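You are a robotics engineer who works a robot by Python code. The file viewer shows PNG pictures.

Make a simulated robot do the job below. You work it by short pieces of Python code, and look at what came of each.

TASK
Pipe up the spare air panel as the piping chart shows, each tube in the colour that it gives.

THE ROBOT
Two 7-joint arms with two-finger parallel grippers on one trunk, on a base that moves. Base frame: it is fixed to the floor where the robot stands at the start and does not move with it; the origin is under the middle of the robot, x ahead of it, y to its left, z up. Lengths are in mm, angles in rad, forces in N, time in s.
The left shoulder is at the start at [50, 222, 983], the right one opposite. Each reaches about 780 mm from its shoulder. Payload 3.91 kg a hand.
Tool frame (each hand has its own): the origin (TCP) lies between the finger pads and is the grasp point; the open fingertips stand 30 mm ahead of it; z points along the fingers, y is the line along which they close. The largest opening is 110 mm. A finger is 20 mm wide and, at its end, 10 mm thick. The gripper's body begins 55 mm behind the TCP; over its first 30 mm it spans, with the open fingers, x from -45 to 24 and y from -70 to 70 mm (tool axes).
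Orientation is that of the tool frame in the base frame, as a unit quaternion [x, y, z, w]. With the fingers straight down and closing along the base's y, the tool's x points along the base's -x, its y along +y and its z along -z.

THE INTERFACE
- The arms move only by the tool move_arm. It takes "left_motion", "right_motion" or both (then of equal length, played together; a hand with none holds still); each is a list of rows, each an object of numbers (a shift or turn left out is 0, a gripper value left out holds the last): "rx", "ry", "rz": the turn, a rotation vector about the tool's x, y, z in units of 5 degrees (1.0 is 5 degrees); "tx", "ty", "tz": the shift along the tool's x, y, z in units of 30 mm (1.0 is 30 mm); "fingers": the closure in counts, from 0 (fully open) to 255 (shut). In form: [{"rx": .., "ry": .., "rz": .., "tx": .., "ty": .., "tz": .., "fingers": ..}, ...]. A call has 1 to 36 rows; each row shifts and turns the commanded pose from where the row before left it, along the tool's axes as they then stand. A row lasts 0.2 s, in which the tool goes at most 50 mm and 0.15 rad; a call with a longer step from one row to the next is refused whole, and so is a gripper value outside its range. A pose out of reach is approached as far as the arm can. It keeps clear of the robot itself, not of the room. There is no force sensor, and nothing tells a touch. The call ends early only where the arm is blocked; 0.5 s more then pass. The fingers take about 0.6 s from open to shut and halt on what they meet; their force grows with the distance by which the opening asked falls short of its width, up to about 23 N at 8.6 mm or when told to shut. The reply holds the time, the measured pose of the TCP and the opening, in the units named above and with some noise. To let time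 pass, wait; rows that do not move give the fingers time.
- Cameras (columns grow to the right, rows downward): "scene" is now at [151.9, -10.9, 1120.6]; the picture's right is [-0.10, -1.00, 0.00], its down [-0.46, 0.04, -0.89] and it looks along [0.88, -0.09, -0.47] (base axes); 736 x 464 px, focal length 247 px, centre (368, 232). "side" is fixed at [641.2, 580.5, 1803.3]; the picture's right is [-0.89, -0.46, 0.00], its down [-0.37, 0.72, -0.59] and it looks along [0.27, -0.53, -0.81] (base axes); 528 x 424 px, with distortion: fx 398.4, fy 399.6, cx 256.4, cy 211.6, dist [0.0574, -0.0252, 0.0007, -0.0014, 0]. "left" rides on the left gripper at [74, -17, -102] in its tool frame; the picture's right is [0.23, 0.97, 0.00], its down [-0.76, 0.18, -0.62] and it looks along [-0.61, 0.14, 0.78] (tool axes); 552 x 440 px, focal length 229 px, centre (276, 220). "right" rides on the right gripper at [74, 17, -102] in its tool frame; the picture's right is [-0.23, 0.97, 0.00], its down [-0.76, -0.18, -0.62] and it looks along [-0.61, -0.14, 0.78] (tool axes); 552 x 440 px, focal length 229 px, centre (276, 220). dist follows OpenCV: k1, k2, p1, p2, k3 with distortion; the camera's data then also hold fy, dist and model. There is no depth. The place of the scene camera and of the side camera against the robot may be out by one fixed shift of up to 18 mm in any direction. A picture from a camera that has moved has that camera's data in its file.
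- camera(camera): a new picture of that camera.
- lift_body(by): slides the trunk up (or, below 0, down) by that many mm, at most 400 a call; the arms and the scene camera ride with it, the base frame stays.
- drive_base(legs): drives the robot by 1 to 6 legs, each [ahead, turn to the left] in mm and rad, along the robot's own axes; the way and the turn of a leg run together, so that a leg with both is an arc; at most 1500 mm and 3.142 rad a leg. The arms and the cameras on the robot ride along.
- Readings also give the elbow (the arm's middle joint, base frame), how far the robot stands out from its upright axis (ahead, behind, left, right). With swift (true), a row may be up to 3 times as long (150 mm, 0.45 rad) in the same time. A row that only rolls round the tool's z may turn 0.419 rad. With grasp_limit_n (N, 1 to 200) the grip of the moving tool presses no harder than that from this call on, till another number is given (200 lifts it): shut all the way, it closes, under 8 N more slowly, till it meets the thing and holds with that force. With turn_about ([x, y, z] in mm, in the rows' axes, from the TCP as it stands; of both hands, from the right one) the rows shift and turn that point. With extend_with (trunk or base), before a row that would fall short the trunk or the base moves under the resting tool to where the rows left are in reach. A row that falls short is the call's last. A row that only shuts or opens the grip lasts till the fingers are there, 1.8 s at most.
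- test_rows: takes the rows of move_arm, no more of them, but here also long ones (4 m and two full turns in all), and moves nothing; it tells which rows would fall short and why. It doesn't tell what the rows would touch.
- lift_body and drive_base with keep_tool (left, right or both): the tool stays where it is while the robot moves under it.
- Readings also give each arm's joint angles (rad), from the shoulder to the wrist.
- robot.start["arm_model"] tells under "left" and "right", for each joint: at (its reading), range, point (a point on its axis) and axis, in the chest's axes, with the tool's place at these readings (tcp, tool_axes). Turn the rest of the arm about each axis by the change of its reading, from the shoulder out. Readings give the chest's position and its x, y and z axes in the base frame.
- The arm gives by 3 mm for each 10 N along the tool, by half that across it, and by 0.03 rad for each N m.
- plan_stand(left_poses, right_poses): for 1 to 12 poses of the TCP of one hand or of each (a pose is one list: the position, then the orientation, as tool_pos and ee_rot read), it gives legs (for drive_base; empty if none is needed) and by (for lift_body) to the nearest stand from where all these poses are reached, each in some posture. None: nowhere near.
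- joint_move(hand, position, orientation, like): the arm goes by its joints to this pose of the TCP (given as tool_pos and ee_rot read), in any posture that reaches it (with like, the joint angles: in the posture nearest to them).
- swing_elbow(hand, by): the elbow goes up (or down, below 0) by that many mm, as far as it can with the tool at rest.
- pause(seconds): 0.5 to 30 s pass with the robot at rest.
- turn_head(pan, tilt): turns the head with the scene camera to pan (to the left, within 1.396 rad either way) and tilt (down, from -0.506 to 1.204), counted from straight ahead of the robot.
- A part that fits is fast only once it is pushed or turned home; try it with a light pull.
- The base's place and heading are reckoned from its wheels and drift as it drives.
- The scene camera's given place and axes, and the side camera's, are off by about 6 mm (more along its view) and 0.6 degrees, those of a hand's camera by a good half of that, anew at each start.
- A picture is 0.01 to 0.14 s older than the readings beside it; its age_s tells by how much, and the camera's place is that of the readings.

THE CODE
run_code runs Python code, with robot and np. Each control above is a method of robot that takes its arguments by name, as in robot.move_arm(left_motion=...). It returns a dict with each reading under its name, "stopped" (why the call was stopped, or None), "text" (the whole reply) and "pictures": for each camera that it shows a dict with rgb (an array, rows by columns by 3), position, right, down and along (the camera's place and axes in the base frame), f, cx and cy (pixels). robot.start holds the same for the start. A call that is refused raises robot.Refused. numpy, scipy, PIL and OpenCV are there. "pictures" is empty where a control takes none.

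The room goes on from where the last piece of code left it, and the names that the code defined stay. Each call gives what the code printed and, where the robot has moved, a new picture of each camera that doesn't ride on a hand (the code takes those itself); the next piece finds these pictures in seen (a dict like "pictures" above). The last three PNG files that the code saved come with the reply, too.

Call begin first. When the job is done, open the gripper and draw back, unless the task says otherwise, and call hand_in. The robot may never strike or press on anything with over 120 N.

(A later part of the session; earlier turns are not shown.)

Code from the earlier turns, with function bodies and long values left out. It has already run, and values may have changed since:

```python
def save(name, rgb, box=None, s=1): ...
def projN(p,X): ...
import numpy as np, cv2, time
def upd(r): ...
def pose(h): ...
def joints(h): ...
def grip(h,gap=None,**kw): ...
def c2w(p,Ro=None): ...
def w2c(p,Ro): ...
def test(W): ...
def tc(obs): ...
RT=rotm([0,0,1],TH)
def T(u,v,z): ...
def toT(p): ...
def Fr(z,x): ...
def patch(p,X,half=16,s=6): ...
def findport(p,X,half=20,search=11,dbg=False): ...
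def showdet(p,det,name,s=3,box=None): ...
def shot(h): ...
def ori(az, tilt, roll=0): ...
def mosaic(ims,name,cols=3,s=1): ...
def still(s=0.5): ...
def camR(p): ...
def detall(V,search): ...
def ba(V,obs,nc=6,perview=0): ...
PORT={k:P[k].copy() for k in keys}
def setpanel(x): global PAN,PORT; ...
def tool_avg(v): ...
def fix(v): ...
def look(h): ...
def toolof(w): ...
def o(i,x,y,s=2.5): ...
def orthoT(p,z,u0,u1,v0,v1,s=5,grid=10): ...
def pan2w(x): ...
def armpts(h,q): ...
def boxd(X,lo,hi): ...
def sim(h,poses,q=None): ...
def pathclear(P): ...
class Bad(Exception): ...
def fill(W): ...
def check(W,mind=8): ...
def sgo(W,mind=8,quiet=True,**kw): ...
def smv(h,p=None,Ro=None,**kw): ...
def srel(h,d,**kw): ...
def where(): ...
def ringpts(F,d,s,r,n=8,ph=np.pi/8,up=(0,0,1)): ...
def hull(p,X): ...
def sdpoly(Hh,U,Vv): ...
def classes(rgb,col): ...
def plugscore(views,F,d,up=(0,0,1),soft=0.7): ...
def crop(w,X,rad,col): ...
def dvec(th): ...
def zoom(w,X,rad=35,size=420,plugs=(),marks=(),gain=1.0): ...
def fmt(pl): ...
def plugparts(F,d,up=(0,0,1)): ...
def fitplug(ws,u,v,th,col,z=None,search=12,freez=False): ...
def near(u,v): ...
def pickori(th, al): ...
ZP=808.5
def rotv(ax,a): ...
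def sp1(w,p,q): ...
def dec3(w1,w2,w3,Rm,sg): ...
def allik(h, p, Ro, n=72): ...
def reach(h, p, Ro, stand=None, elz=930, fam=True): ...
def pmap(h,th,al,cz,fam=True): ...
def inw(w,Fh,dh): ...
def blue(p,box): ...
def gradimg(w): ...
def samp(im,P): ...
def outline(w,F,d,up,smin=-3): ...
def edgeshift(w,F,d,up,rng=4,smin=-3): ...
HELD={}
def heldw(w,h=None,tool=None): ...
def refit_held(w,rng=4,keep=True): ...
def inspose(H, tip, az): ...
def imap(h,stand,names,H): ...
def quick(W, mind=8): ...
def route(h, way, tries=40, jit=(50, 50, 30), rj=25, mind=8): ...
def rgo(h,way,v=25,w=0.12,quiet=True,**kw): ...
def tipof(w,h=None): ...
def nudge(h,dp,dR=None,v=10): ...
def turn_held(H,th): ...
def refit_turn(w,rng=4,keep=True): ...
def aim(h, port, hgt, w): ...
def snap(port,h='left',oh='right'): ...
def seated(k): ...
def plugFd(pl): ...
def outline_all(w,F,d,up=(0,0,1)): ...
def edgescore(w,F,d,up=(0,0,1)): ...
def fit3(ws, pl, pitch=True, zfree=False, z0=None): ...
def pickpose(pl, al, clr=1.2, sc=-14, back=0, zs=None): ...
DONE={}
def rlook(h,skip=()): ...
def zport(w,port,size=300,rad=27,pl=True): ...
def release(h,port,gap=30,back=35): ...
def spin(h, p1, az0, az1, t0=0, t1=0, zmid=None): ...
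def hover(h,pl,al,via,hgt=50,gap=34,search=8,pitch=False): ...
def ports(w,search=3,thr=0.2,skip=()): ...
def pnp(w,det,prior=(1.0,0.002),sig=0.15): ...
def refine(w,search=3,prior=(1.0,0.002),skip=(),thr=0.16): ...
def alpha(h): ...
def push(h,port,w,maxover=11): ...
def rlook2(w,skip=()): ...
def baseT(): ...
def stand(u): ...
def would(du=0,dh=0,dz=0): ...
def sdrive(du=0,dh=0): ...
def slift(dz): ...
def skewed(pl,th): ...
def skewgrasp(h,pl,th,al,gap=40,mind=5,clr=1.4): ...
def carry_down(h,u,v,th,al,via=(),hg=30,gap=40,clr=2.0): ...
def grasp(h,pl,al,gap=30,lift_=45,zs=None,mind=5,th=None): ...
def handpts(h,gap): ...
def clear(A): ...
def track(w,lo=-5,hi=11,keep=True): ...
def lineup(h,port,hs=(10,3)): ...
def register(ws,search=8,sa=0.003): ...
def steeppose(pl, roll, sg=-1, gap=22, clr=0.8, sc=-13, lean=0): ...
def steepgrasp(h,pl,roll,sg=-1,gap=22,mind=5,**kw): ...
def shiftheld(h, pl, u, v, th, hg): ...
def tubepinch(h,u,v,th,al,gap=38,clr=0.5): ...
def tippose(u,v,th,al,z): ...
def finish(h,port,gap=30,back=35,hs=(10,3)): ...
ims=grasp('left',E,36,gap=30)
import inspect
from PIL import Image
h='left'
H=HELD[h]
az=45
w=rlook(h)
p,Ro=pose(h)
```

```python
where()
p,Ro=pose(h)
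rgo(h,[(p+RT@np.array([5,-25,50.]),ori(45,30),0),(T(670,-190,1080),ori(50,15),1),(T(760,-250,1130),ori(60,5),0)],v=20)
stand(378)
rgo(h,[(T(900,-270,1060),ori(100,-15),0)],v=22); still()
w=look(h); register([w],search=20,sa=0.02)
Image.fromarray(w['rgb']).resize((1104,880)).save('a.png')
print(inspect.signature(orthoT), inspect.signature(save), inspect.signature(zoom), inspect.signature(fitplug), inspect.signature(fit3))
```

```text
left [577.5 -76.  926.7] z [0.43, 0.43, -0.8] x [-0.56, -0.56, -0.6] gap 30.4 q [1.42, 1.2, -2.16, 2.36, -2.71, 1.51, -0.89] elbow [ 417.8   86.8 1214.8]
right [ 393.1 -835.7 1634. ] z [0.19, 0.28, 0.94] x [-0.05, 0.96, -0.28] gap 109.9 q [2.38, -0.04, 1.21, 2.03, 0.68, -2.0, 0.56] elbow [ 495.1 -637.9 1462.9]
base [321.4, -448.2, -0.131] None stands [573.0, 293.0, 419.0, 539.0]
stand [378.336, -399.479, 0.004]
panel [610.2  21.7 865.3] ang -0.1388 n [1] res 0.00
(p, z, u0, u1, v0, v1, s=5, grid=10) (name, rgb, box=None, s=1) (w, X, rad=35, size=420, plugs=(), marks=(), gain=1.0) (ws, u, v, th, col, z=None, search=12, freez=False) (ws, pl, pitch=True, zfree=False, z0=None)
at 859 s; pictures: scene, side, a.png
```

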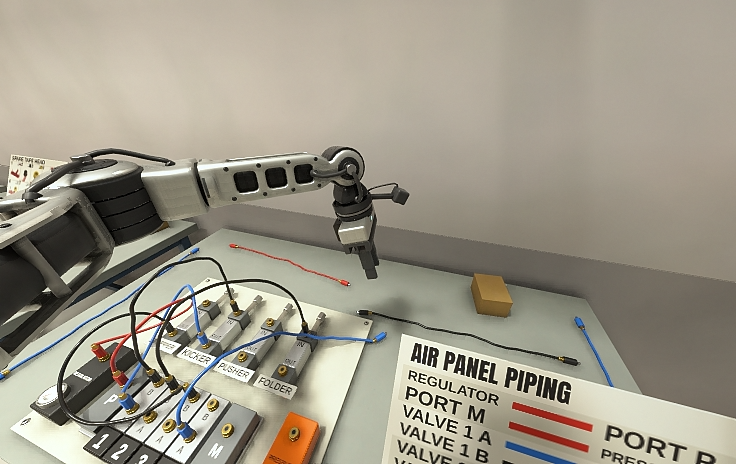

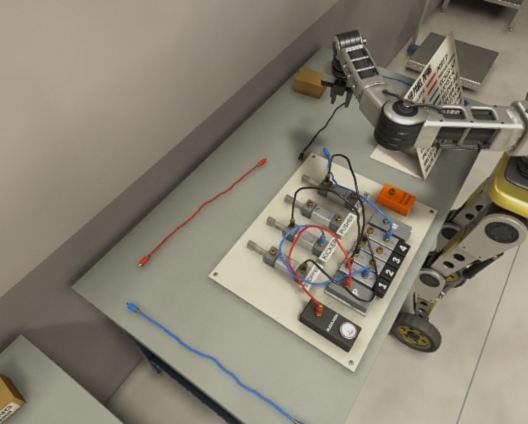

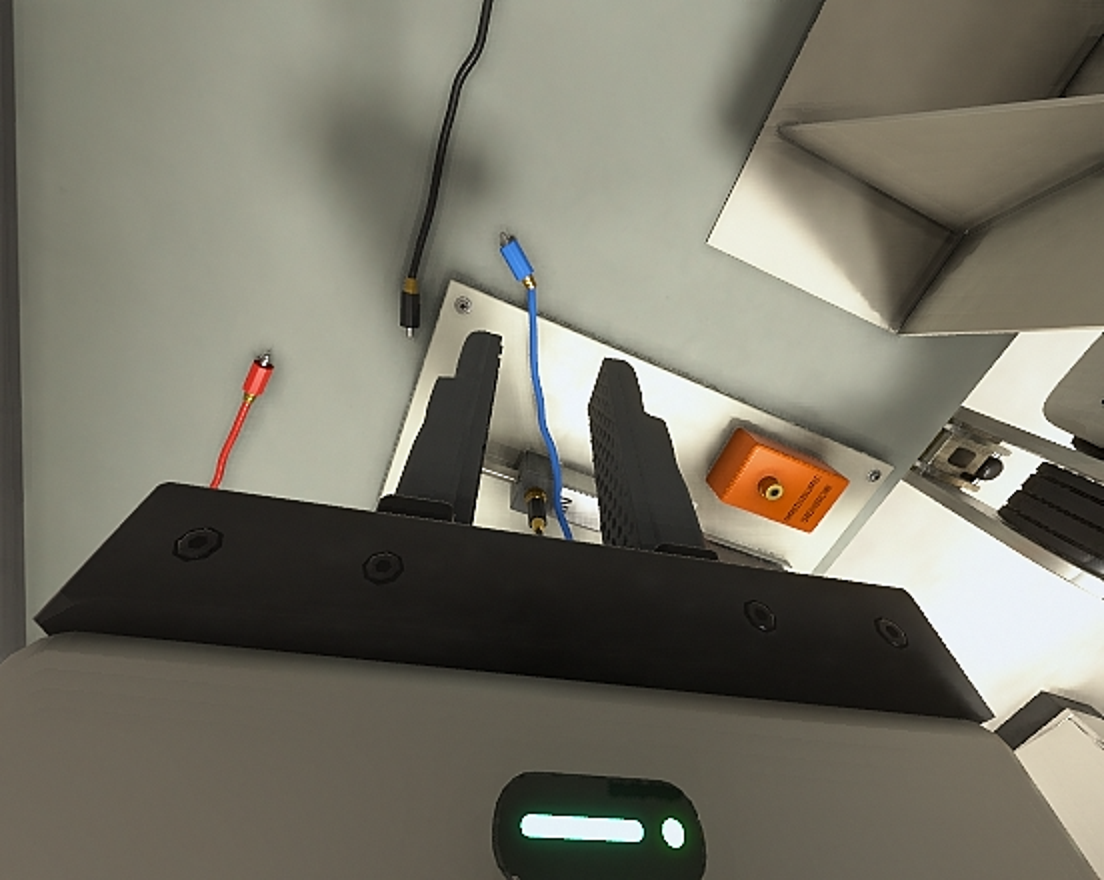

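```python
im=orthoT(w,ZP,860,1020,-350,-190,5,10)
print(type(im))
save('a.png',np.array(im)) if not isinstance(im,str) and im is not None else None
```

```text
<class 'numpy.ndarray'>
at 859 s; pictures: a.png
```

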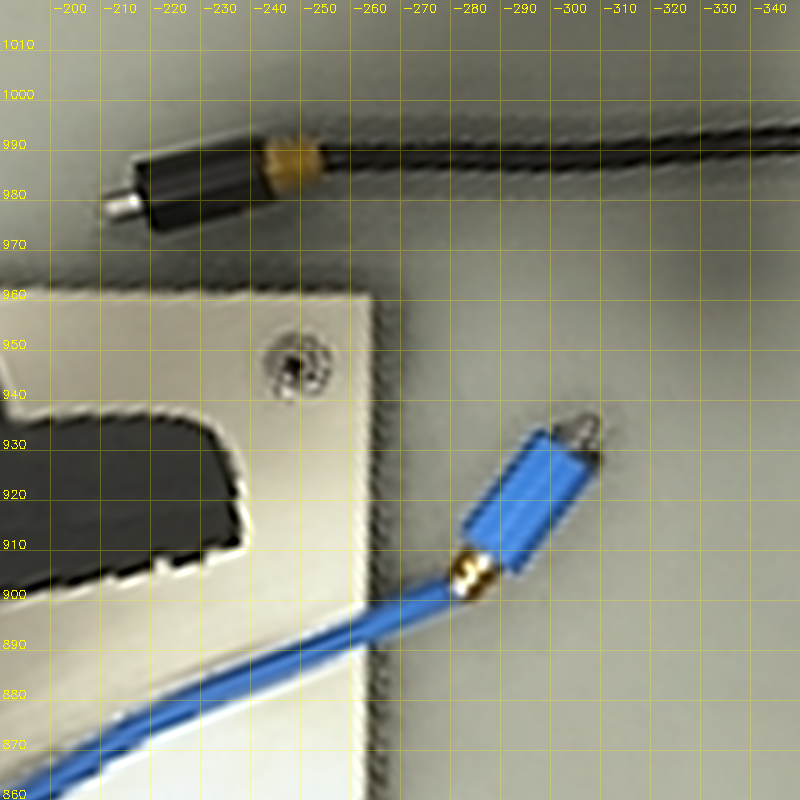

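```python
w1=w
rgo(h,[(T(905,-305,960),ori(140,-25),0)],v=20); still(); w2=look(h)
q=fitplug([w2],920,-295,-36,'blue',search=12); print(fmt(q))
q2=fit3([w1,w2],q,pitch=True); print(fmt(q2),q2)
q3=fit3([w1,w2],q,pitch=True,zfree=True); print(fmt(q3),q3)
mosaic([zoom(x,plugFd(qq)[0]-13*plugFd(qq)[1],plugs=[plugFd(qq)],size=330,gain=1.1,rad=40) for qq in (q2,q3) for x in (w1,w2)],'a.png',cols=4)
Image.fromarray(w2['rgb']).resize((1104,880)).save('b.png')
```

```text
{'u': 916.7, 'v': -296.0, 'th': -39.0, 'z': 808.5, 'score': 60.9, 'col': 'blue'}
{'u': 918.7, 'v': -294.9, 'th': -37.6, 'pit': 1.8, 'z': 808.9, 'col': 'blue', 'score': 4.6} {'u': 918.6896269148016, 'v': -294.947780722341, 'th': -37.56978896281078, 'pit': 1.8285557915430588, 'z': 808.9148157235645, 'col': 'blue', 'score': 4.57825780915735}
{'u': 918.6, 'v': -294.8, 'th': -36.9, 'pit': 1.8, 'z': 806.2, 'col': 'blue', 'score': 4.6} {'u': 918.5933102201645, 'v': -294.8194959484638, 'th': -36.94674377816299, 'pit': 1.8102628348527252, 'z': 806.2224817207482, 'col': 'blue', 'score': 4.5724871522677075}
at 861 s; pictures: scene, side, a.png, b.png
```

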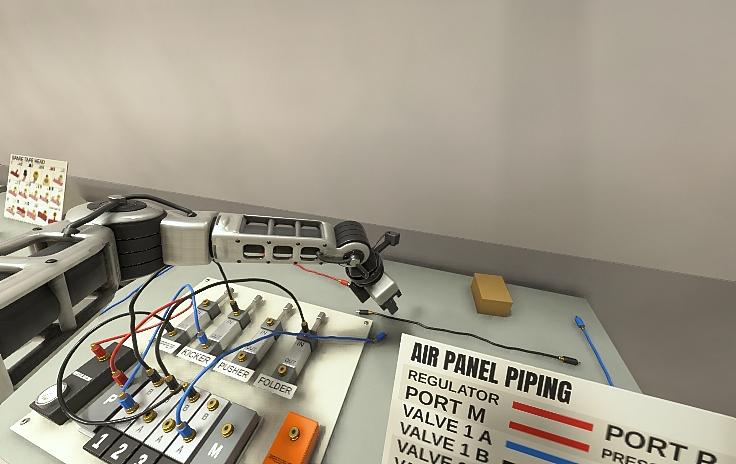

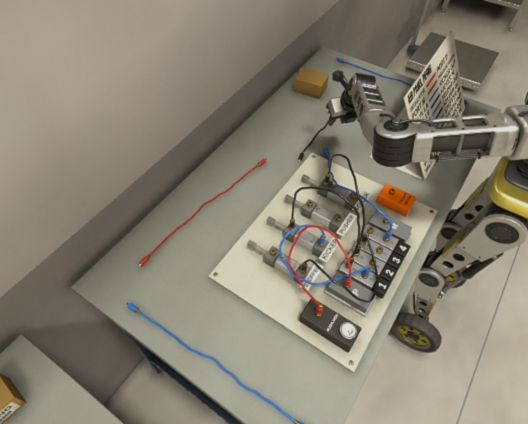

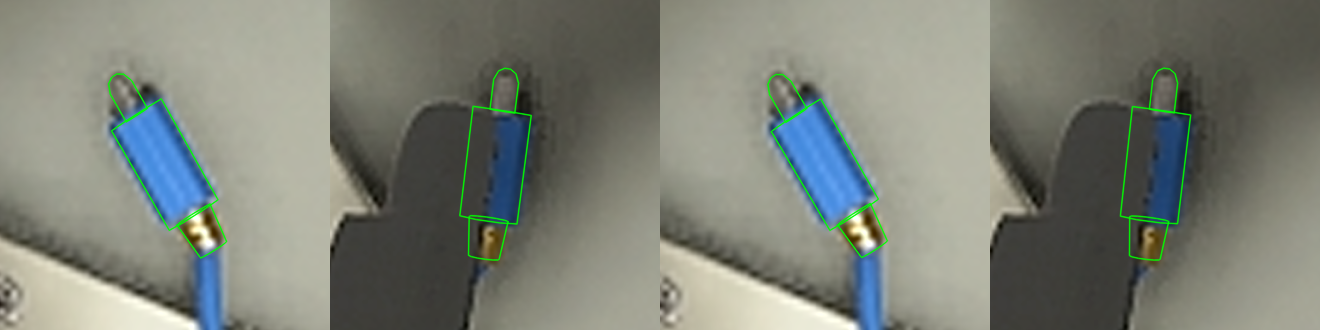

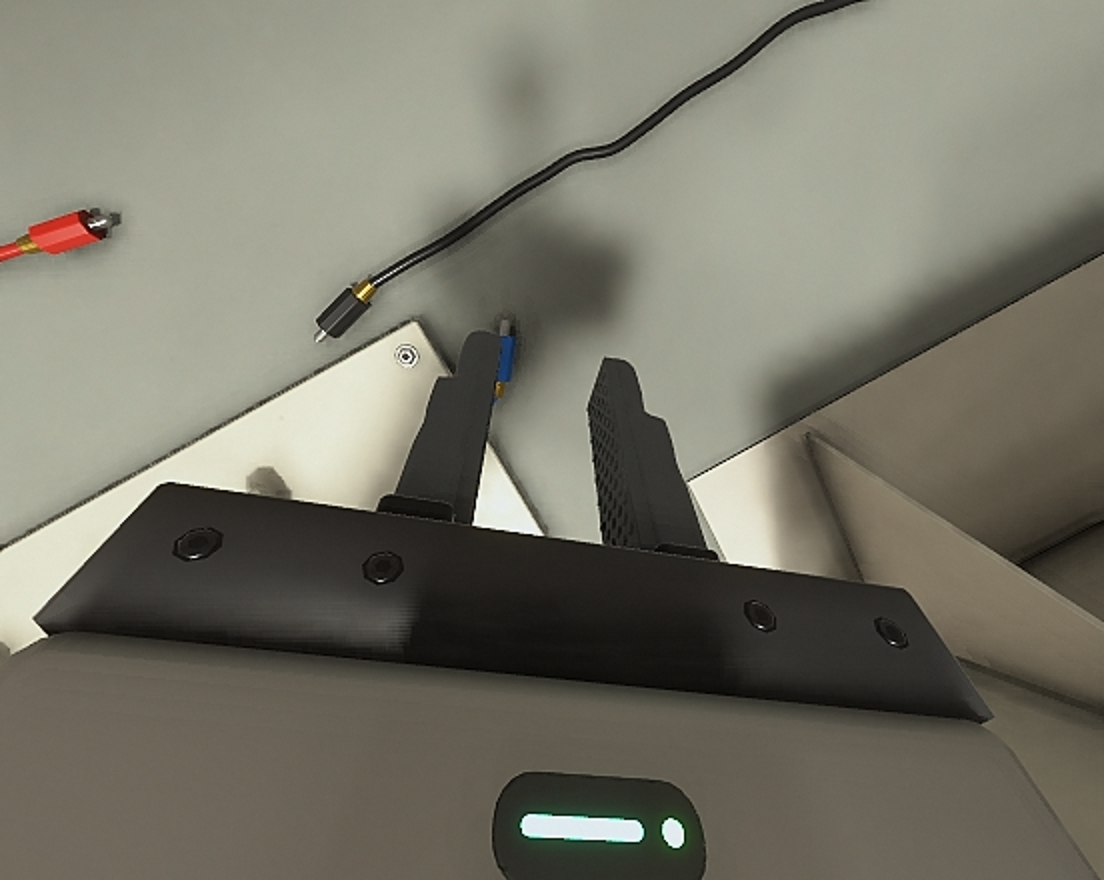

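```python
pl=dict(u=918.7,v=-295,th=-37.5,z=ZP,col='blue')
pl,im0=hover(h,pl,36,[],search=6)
ims=grasp(h,pl,36,gap=30)
mosaic([im0]+ims,'a.png',cols=4)
```

```text
{'u': 917.6, 'v': -295.3, 'th': -38.4, 'pit': 0.0, 'z': 808.5, 'col': 'blue', 'score': 5.6}
Traceback (most recent call last):
  File "code133", line 3, in <module>
    ims=grasp(h,pl,36,gap=30)
  File "code72", line 6, in grasp
    smv(h,p+off+[0,0,8],Ro,v=15,mind=mind); still()
    ~~~^^^^^^^^^^^^^^^^^^^^^^^^^^^^^^^^^^^
Bad: too close {'l_panel': 1}
at 865 s; pictures: scene, side
```

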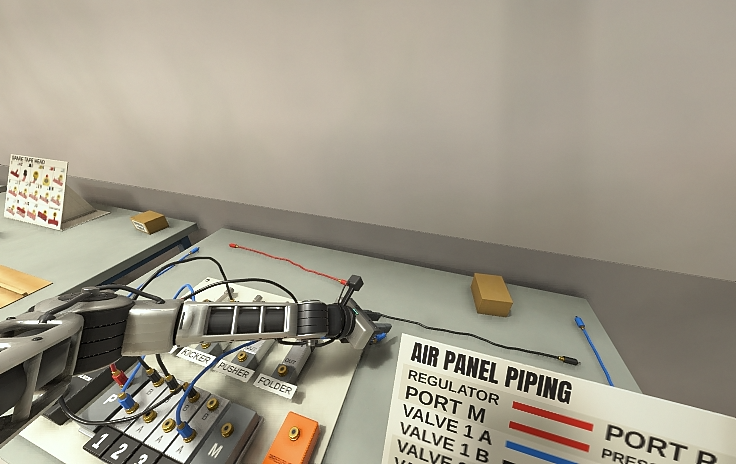

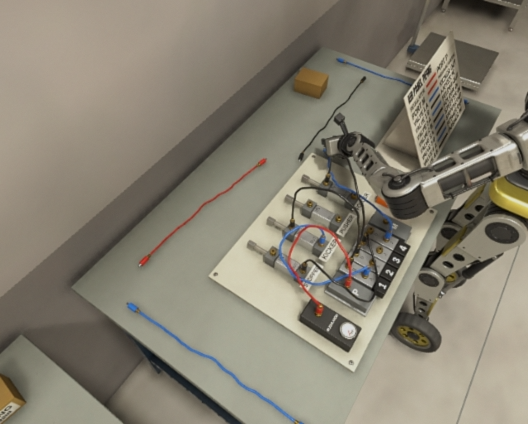

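```python
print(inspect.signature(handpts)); print(fmt(pl))
for al in (36,40,44):
  for gap in (30,22,20):
    for sk in (0,6):
        p,Ro=pickpose(skewed(pl,pl['th']+sk),al)
        try: A=handpts(h,p,Ro,gap)
        except Exception as e: print(e); break
        print(al,gap,sk,{k:round(v,1) for k,v in clear(A).items() if v<25})
w=look(h); save('a.png',orthoT(w,811,860,1000,-340,-200,5,10))
```

```text
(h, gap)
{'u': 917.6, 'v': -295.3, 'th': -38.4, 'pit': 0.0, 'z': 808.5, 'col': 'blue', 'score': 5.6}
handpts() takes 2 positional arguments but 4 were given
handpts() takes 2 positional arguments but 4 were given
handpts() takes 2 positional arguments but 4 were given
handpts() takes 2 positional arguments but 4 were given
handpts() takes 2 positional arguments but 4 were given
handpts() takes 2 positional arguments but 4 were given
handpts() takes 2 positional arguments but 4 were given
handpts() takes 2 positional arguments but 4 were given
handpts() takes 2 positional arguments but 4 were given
at 865 s; pictures: a.png
```

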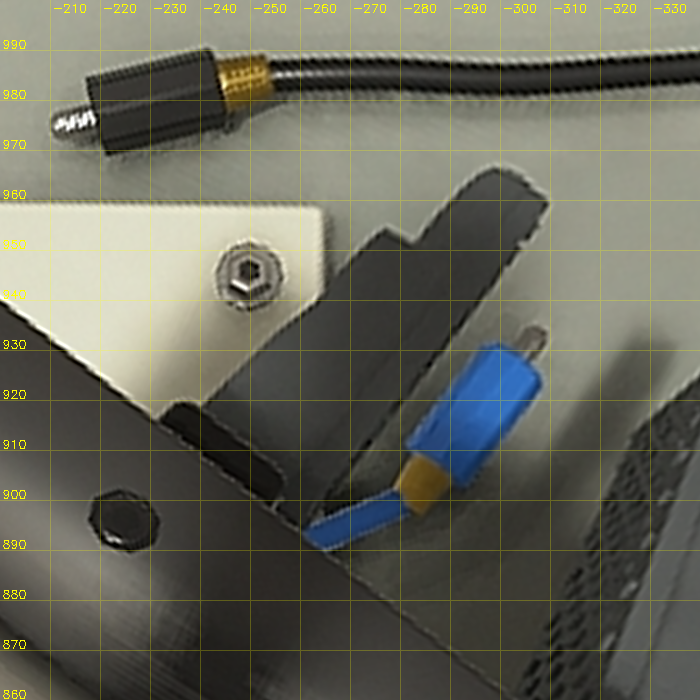

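```python
def handclear(h,p,Ro,gap):
    A=handpts(h,gap); B=np.c_[p+A[:,:3]@Ro.T,A[:,3]]
    c=[min(v for k,v in clear(B[i:i+1]).items() if k!='table') for i in range(len(B))]; i=int(np.argmin(c))
    return round(c[i],1),A[i].round(0).tolist(),toT(B[i,:3]).round(0).tolist()
print(handpts(h,30).shape)
for al in (36,40,44):
  for gap in (30,22):
    for sk in (0,8):
        p,Ro=pickpose(skewed(pl,pl['th']+sk),al)
        print(al,gap,sk,handclear(h,p,Ro,gap))
print({k:round(v) for k,v in clear(armpts(h,joints(h))).items()}); where()
```

```text
(43, 4)
36 30 0 (np.float64(1.4), [-45.0, -72.0, -105.0, 0.0], [861.0, -159.0, 854.0])
36 30 8 (np.float64(10.8), [-45.0, -72.0, -105.0, 0.0], [843.0, -168.0, 854.0])
36 22 0 (np.float64(1.4), [-45.0, -72.0, -105.0, 0.0], [861.0, -159.0, 854.0])
36 22 8 (np.float64(10.8), [-45.0, -72.0, -105.0, 0.0], [843.0, -168.0, 854.0])
40 30 0 (np.float64(3.8), [-45.0, -72.0, -105.0, 0.0], [864.0, -161.0, 863.0])
40 30 8 (np.float64(12.3), [-45.0, -72.0, -105.0, 0.0], [845.0, -169.0, 863.0])
40 22 0 (np.float64(3.8), [-45.0, -72.0, -105.0, 0.0], [864.0, -161.0, 863.0])
40 22 8 (np.float64(12.3), [-45.0, -72.0, -105.0, 0.0], [845.0, -169.0, 863.0])
44 30 0 (np.float64(9.0), [-45.0, -72.0, -105.0, 0.0], [867.0, -163.0, 871.0])
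44 30 8 (np.float64(15.0), [-45.0, -72.0, -105.0, 0.0], [849.0, -171.0, 871.0])
44 22 0 (np.float64(9.0), [-45.0, -72.0, -105.0, 0.0], [867.0, -163.0, 871.0])
44 22 8 (np.float64(15.0), [-45.0, -72.0, -105.0, 0.0], [849.0, -171.0, 871.0])
{'table': 71, 'table2': 665, 'panel': 30, 'chart': 45, 'box': 278, 'wall': 343, 'plugs': 21}
left [ 903.9 -286.6  878.2] z [0.64, -0.5, -0.59] x [0.47, -0.36, 0.81] gap 30.5 q [0.9, 0.77, -1.49, 1.6, -2.71, 0.35, 0.75] elbow [ 605.1    9.4 1100.9]
right [ 524.  -836.5 1633.1] z [0.19, 0.28, 0.94] x [-0.05, 0.96, -0.28] gap 109.9 q [2.38, -0.04, 1.21, 2.03, 0.68, -2.0, 0.56] elbow [ 624.9 -637.3 1460.7]
at 865 s; pictures: none, as the robot has not moved
```

```python
th=pl['th']+7
p,Ro=pickpose(skewed(pl,th),38); rgo(h,[(p+[0,0,40],Ro,0)],v=15)
ims=grasp(h,pl,38,gap=25,th=th)
mosaic(ims,'a.png',cols=3)
```

```text
gap 13.5 tcp z 828.5 want 829.0 F [ 2.4  0.2 35.6] shift [-1.2  0.2] q 4.9
turn turn -0.5 dy 0.0 q 5.2 alpha 37.4
at 874 s; pictures: scene, side, a.png
```

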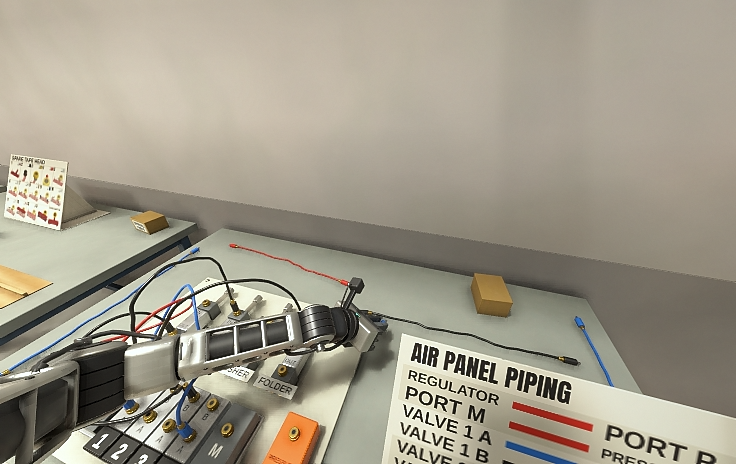

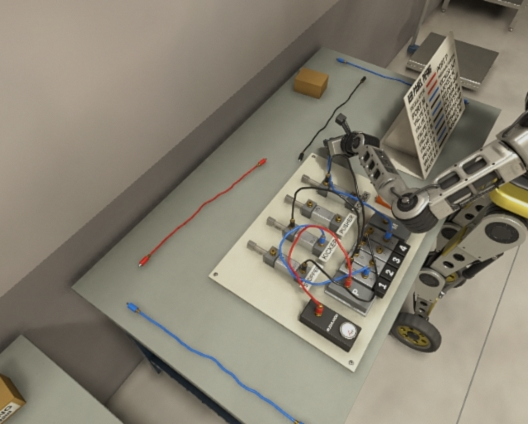

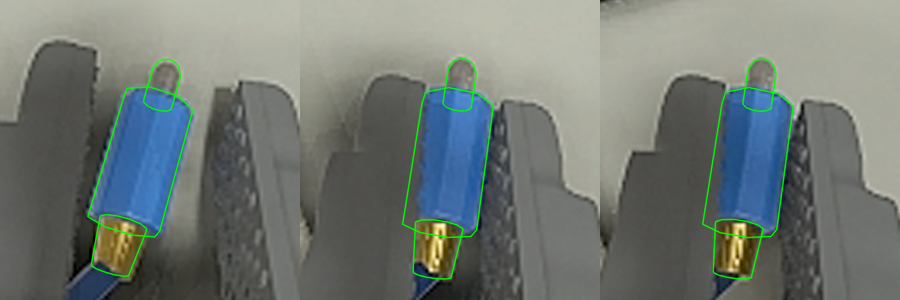

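```python
H=HELD[h]; az=78
p,Ro=inspose(H,PORT['PUSH_OUT']+[0,0,35],az)
rgo(h,[(T(885,-270,945),ori(135,-28),1),(T(800,-215,975),ori(100,8),1),(T(750,-135,950),ori(az,32),1),(p,Ro,0)],v=16,jit=(15,15,10),rj=8); still(0.8)
w=look(h); register([w],search=15,sa=0.02); w=rlook(h); print(track(w,keep=False)); print(w['det'].keys())
mosaic([zport(w,'PUSH_OUT'),zoom(w,heldw(w)[0]-10*heldw(w)[1],size=300,rad=30,gain=1.3,plugs=[heldw(w)])],'b.png',cols=2)
Image.fromarray(w['rgb']).resize((1104,880)).save('a.png')
```

```text
panel [608.2  21.3 865.3] ang -0.1408 n [4] res 0.09
turn 0.2 dy 0.3 q 3.4 alpha 37.4
dict_keys(['2A', '3A', '4B', 'PUSH_OUT', 'PUSH_IN'])
at 881 s; pictures: scene, side, b.png, a.png
```

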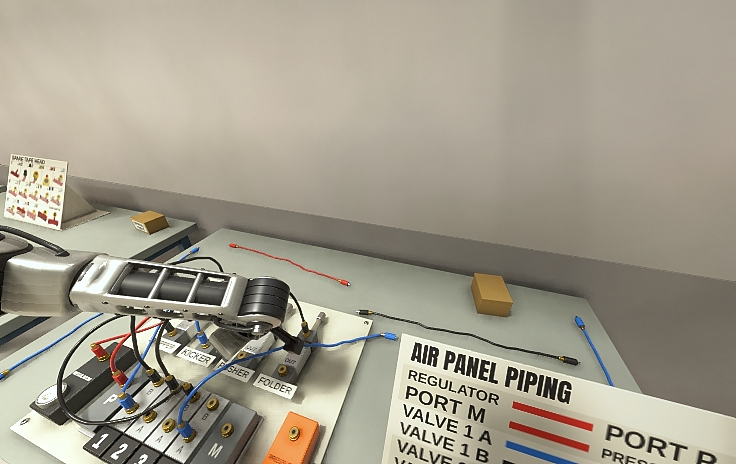

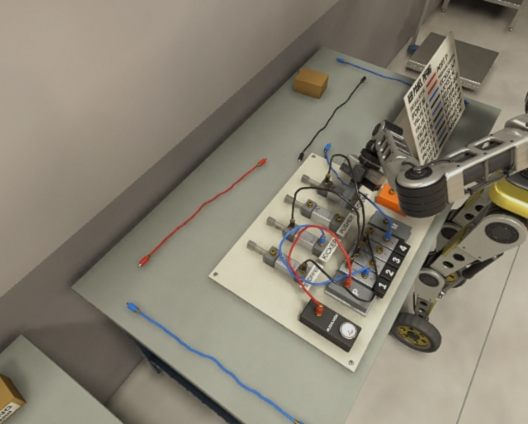

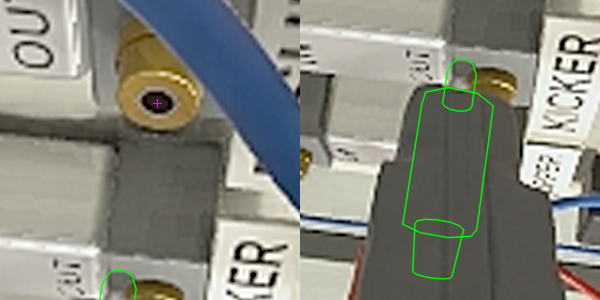

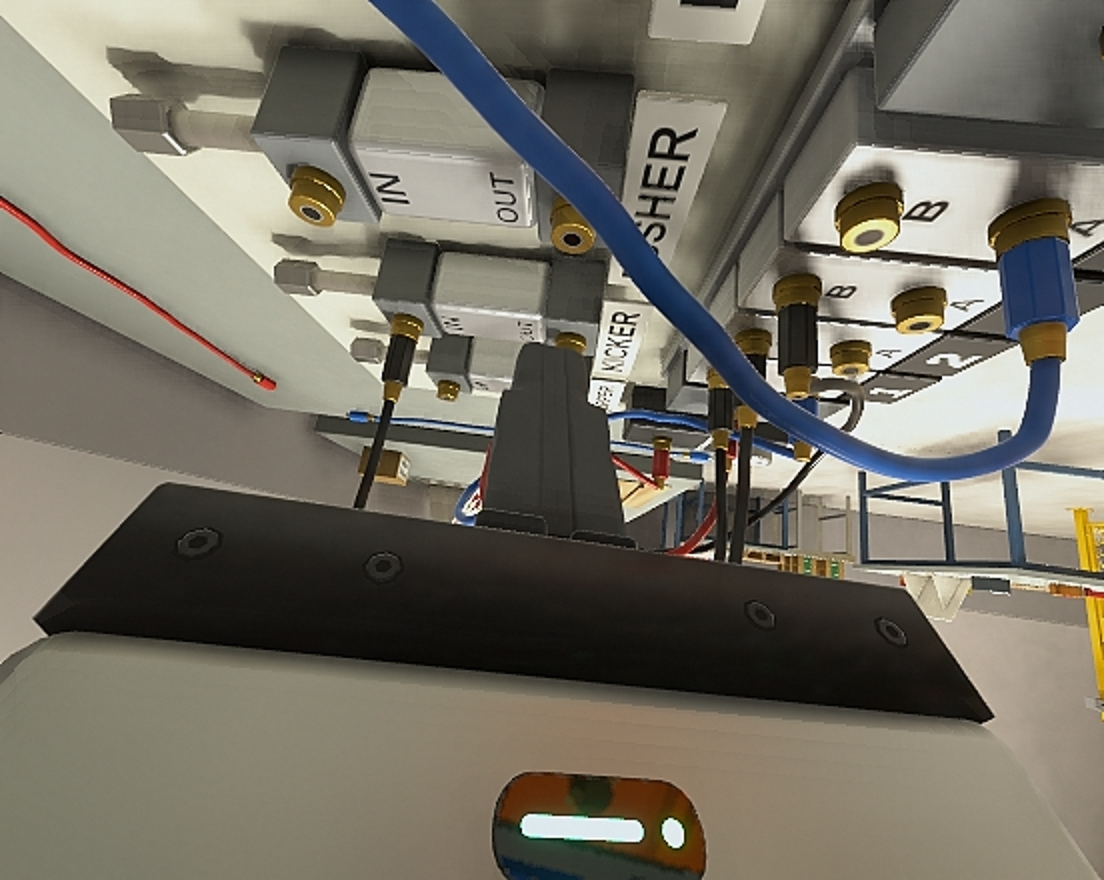

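```python
where(); HELD.pop(h,None)
p,Ro=pose(h)
rgo(h,[(p+RT@np.array([0,-60,45.]),Ro,0),(T(790,-200,1030),ori(100,10),1),(T(880,-270,1040),ori(110,-10),0)],v=18,jit=(15,15,10),rj=8); grip(h,60); still(0.8)
w=look(h)
Image.fromarray(w['rgb']).resize((1104,880)).save('a.png')
save('b.png',orthoT(w,ZP,840,1000,-380,-220,5,10))
```

```text
left [745.8 -51.6 938.7] z [0.13, 0.6, -0.79] x [-0.17, -0.77, -0.61] gap 0.0 q [1.3, 1.06, -1.81, 2.08, -2.34, 1.75, -0.65] elbow [ 582.3   64.6 1194. ]
right [ 524.  -836.5 1633.2] z [0.19, 0.28, 0.94] x [-0.05, 0.96, -0.28] gap 109.9 q [2.38, -0.04, 1.21, 2.03, 0.68, -2.0, 0.56] elbow [ 628.5 -637.  1464.1]
at 886 s; pictures: scene, side, a.png, b.png
```

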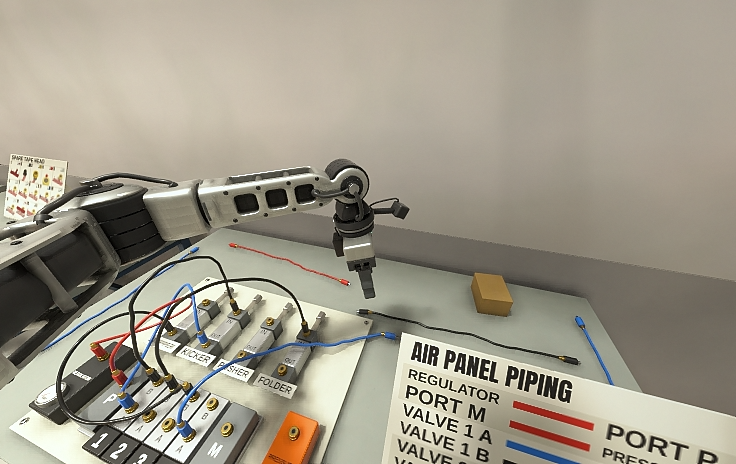

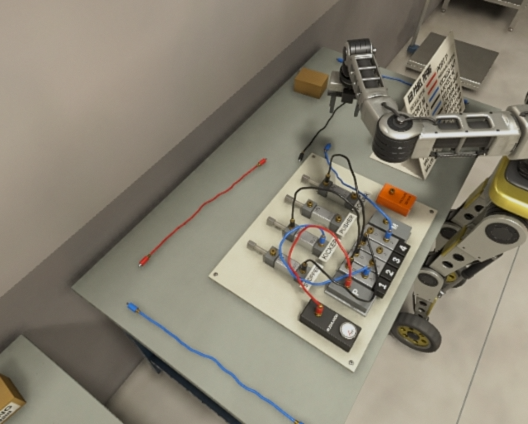

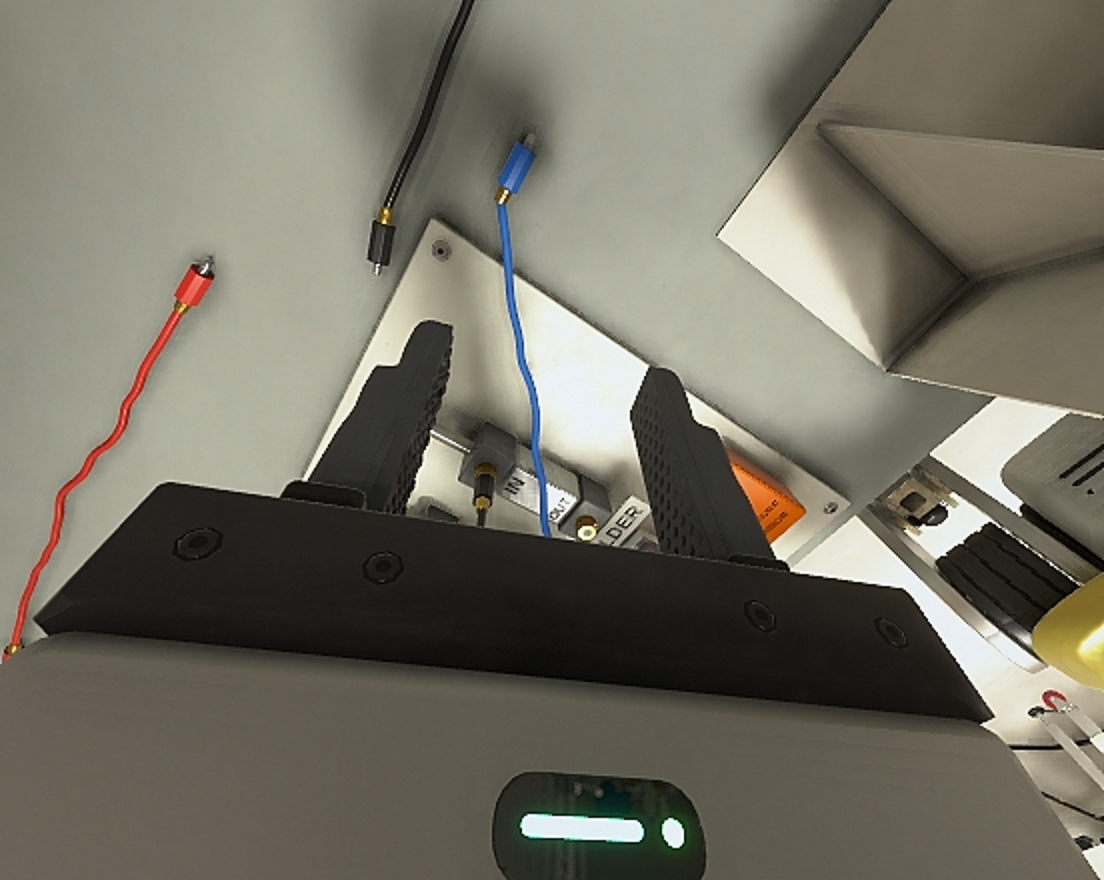

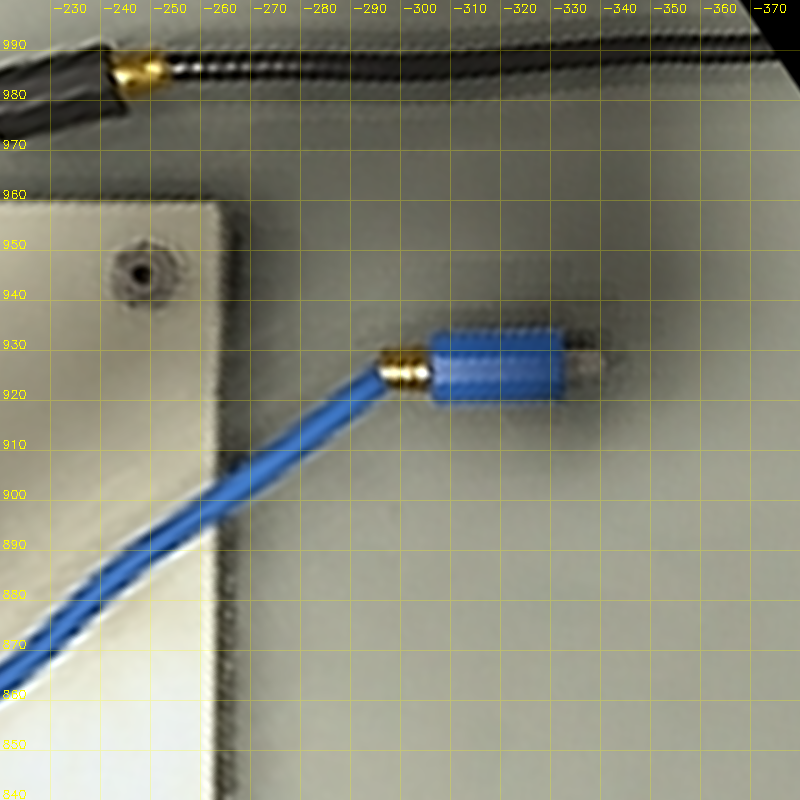

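```python
pl=fitplug([w],926.5,-319.5,-88,'blue',search=5); pl=fit3([w],pl,pitch=False); print(fmt(pl))
for al in (34,36,40):
    p,Ro=pickpose(pl,al); print(al,handclear(h,p,Ro,30))
pl,im0=hover(h,pl,36,[(T(915,-300,960),ori(92,-40),1)],search=5)
ims=grasp(h,pl,36,gap=28)
mosaic([im0]+ims,'a.png',cols=4)
w=look(h); Image.fromarray(w['rgb']).resize((1104,880)).save('b.png')
```

```text
{'u': 926.8, 'v': -318.8, 'th': -88.1, 'pit': 0.0, 'z': 808.5, 'col': 'blue', 'score': 6.1}
34 (np.float64(8.2), [-45.0, -36.0, -55.0, 0.0], [960.0, -229.0, 821.0])
36 (np.float64(11.4), [-45.0, -36.0, -55.0, 0.0], [960.0, -229.0, 824.0])
40 (np.float64(17.5), [-45.0, -36.0, -55.0, 0.0], [960.0, -230.0, 831.0])
{'u': 928.2, 'v': -317.6, 'th': -89.1, 'pit': 0.0, 'z': 808.5, 'col': 'blue', 'score': 5.9}
gap 13.8 tcp z 828.3 want 828.4 F [ 1.2 -0.2 35.2] shift [ 0.1 -0.2] q 5.1
turn turn -0.5 dy 0.0 q 6.3 alpha 35.6
Traceback (most recent call last):
  File "code139", line 6, in <module>
    mosaic([im0]+ims,'a.png',cols=4)
    ~~~~~~^^^^^^^^^^^^^^^^^^^^^^^^^^
  File "code13", line 22, in mosaic
    for i,im in enumerate(ims): M[(i//cols)*h:(i//cols+1)*h,(i%cols)*w:(i%cols+1)*w]=im
                                ~^^^^^^^^^^^^^^^^^^^^^^^^^^^^^^^^^^^^^^^^^^^^^^^^^^^
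ValueError: could not broadcast input array from shape (300,300,3) into shape (330,330,3)
at 897 s; pictures: scene, side
```

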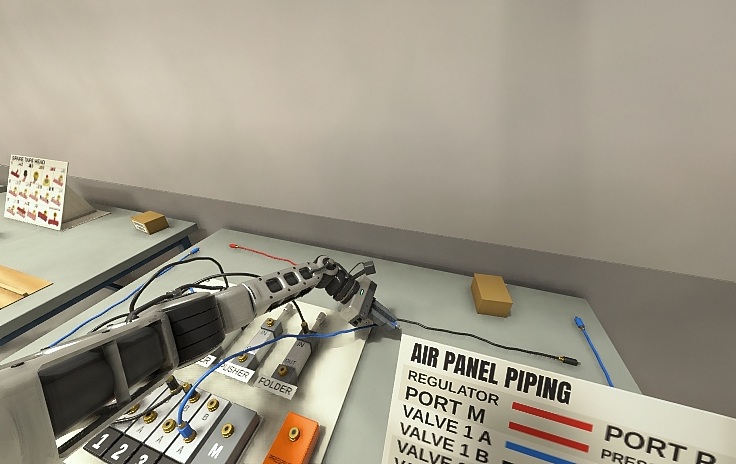

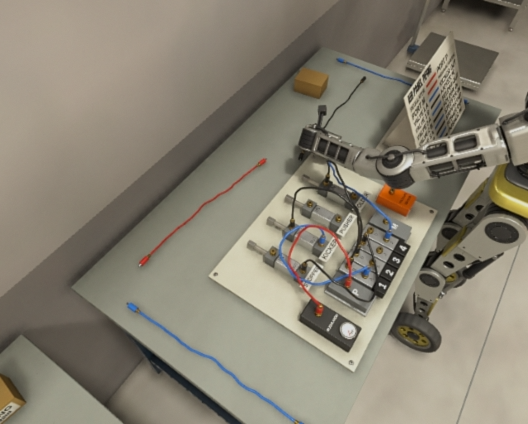

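```python
import cv2
_mos=mosaic
def mosaic(ims,name,cols=3):
    s=ims[0].shape
    _mos([im if im.shape==s else cv2.resize(np.ascontiguousarray(im),(s[1],s[0])) for im in ims],name,cols=cols)
def gapof(h):
    r=robot.pause(seconds=0.5); upd(r)
    return [v for k,v in r.items() if h in k and 'open' in k]
def scrop(X,rad=110,size=330,camname='scene'):
    pic=robot.camera(camera=camname)['pictures'][camname]
    u,v=projN(pic,np.array([X])); u=int(np.ravel(u)[0]); v=int(np.ravel(v)[0])
    a=np.pad(pic['rgb'],((400,400),(400,400),(0,0)))[v+400-rad:v+400+rad,u+400-rad:u+400+rad]
    return cv2.resize(a,(size,size),interpolation=cv2.INTER_CUBIC)
def steps(h,way,v=12):
    A=[];B=[];C=[]
    for p,Ro in way:
        rgo(h,[(p,Ro,0)],v=v); still(0.5); w=look(h); t=track(w,keep=False)
        print(toT(pose(h)[0]).round(0),t,gapof(h))
        A.append(zoom(w,heldw(w)[0]-10*heldw(w)[1],size=330,rad=35,gain=1.2,plugs=[heldw(w)])); B.append(scrop(pose(h)[0])); C.append(scrop(pose(h)[0],rad=70,camname='side'))
        if float(t.split('q ')[1].split()[0])<4.0 or abs(float(t.split()[1]))>6: print('stop'); break
    mosaic(A+B+C,'a.png',cols=len(A))
steps(h,[(T(905,-290,890),ori(95,-40)),(T(885,-275,900),ori(100,-20)),(T(860,-262,910),ori(100,0))])
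```

```text
[ 906. -289.  891.] turn -0.5 dy 0.0 q 6.5 alpha 35.6 []
[ 886. -276.  901.] turn 0.2 dy 0.0 q 4.4 alpha 35.6 []
[ 858. -262.  909.] turn 1.8 dy -0.3 q 1.7 alpha 35.6 []
stop
at 904 s; pictures: scene, side, a.png
```

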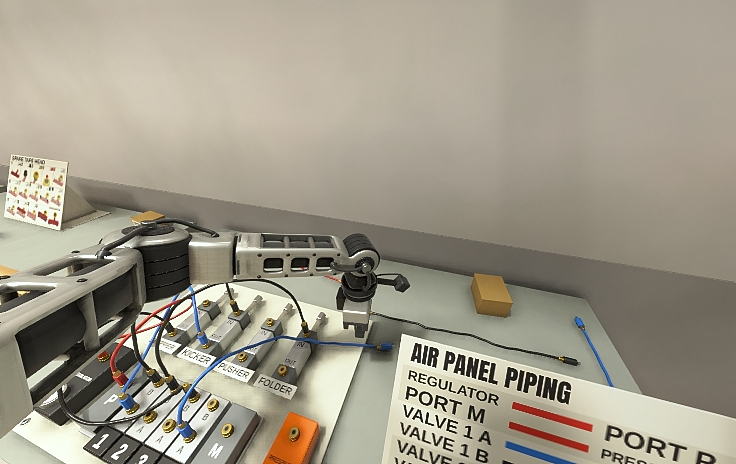

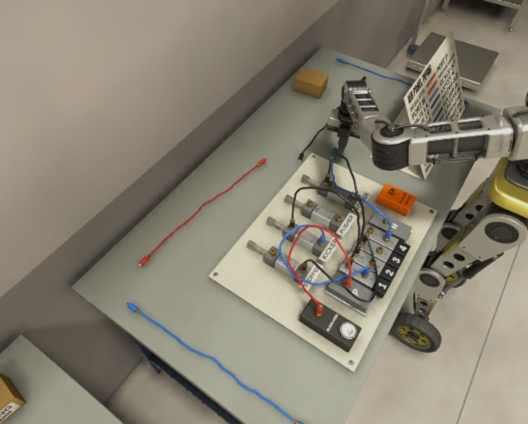

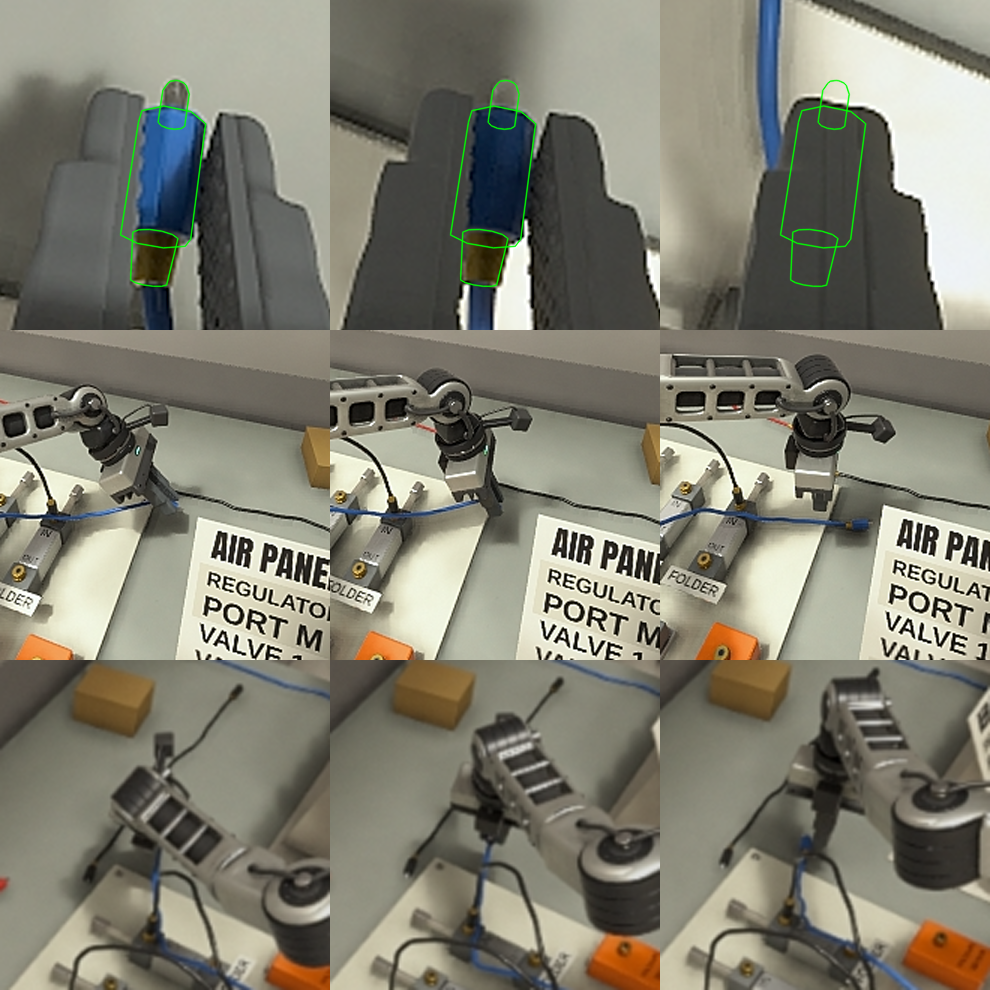

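```python
HELD.pop(h,None); where()
rgo(h,[(T(850,-250,1000),ori(100,0),0)],v=18); grip(h,108)
rgo(h,[(T(830,-215,1000),ori(90,32),0)],v=18); still(); wa=look(h)
Image.fromarray(wa['rgb']).resize((1104,880)).save('a.png')
a=scrop(PORT['FOLD_IN'],rad=70,size=700); b=scrop(PORT['FOLD_IN'],rad=60,size=700,camname='side')
mosaic([a,b],'b.png',cols=2)
```

```text
left [ 858.5 -261.7  908.7] z [-0.0, 0.0, -1.0] x [0.17, -0.99, -0.0] gap 0.2 q [1.28, 0.56, -1.61, 1.46, -1.8, 1.36, -0.45] elbow [ 680.3  -46.6 1167.3]
right [ 524.  -836.5 1633.1] z [0.19, 0.28, 0.94] x [-0.05, 0.96, -0.28] gap 109.9 q [2.38, -0.04, 1.21, 2.03, 0.68, -2.0, 0.56] elbow [ 623.5 -640.  1461.9]
at 908 s; pictures: scene, side, a.png, b.png
```

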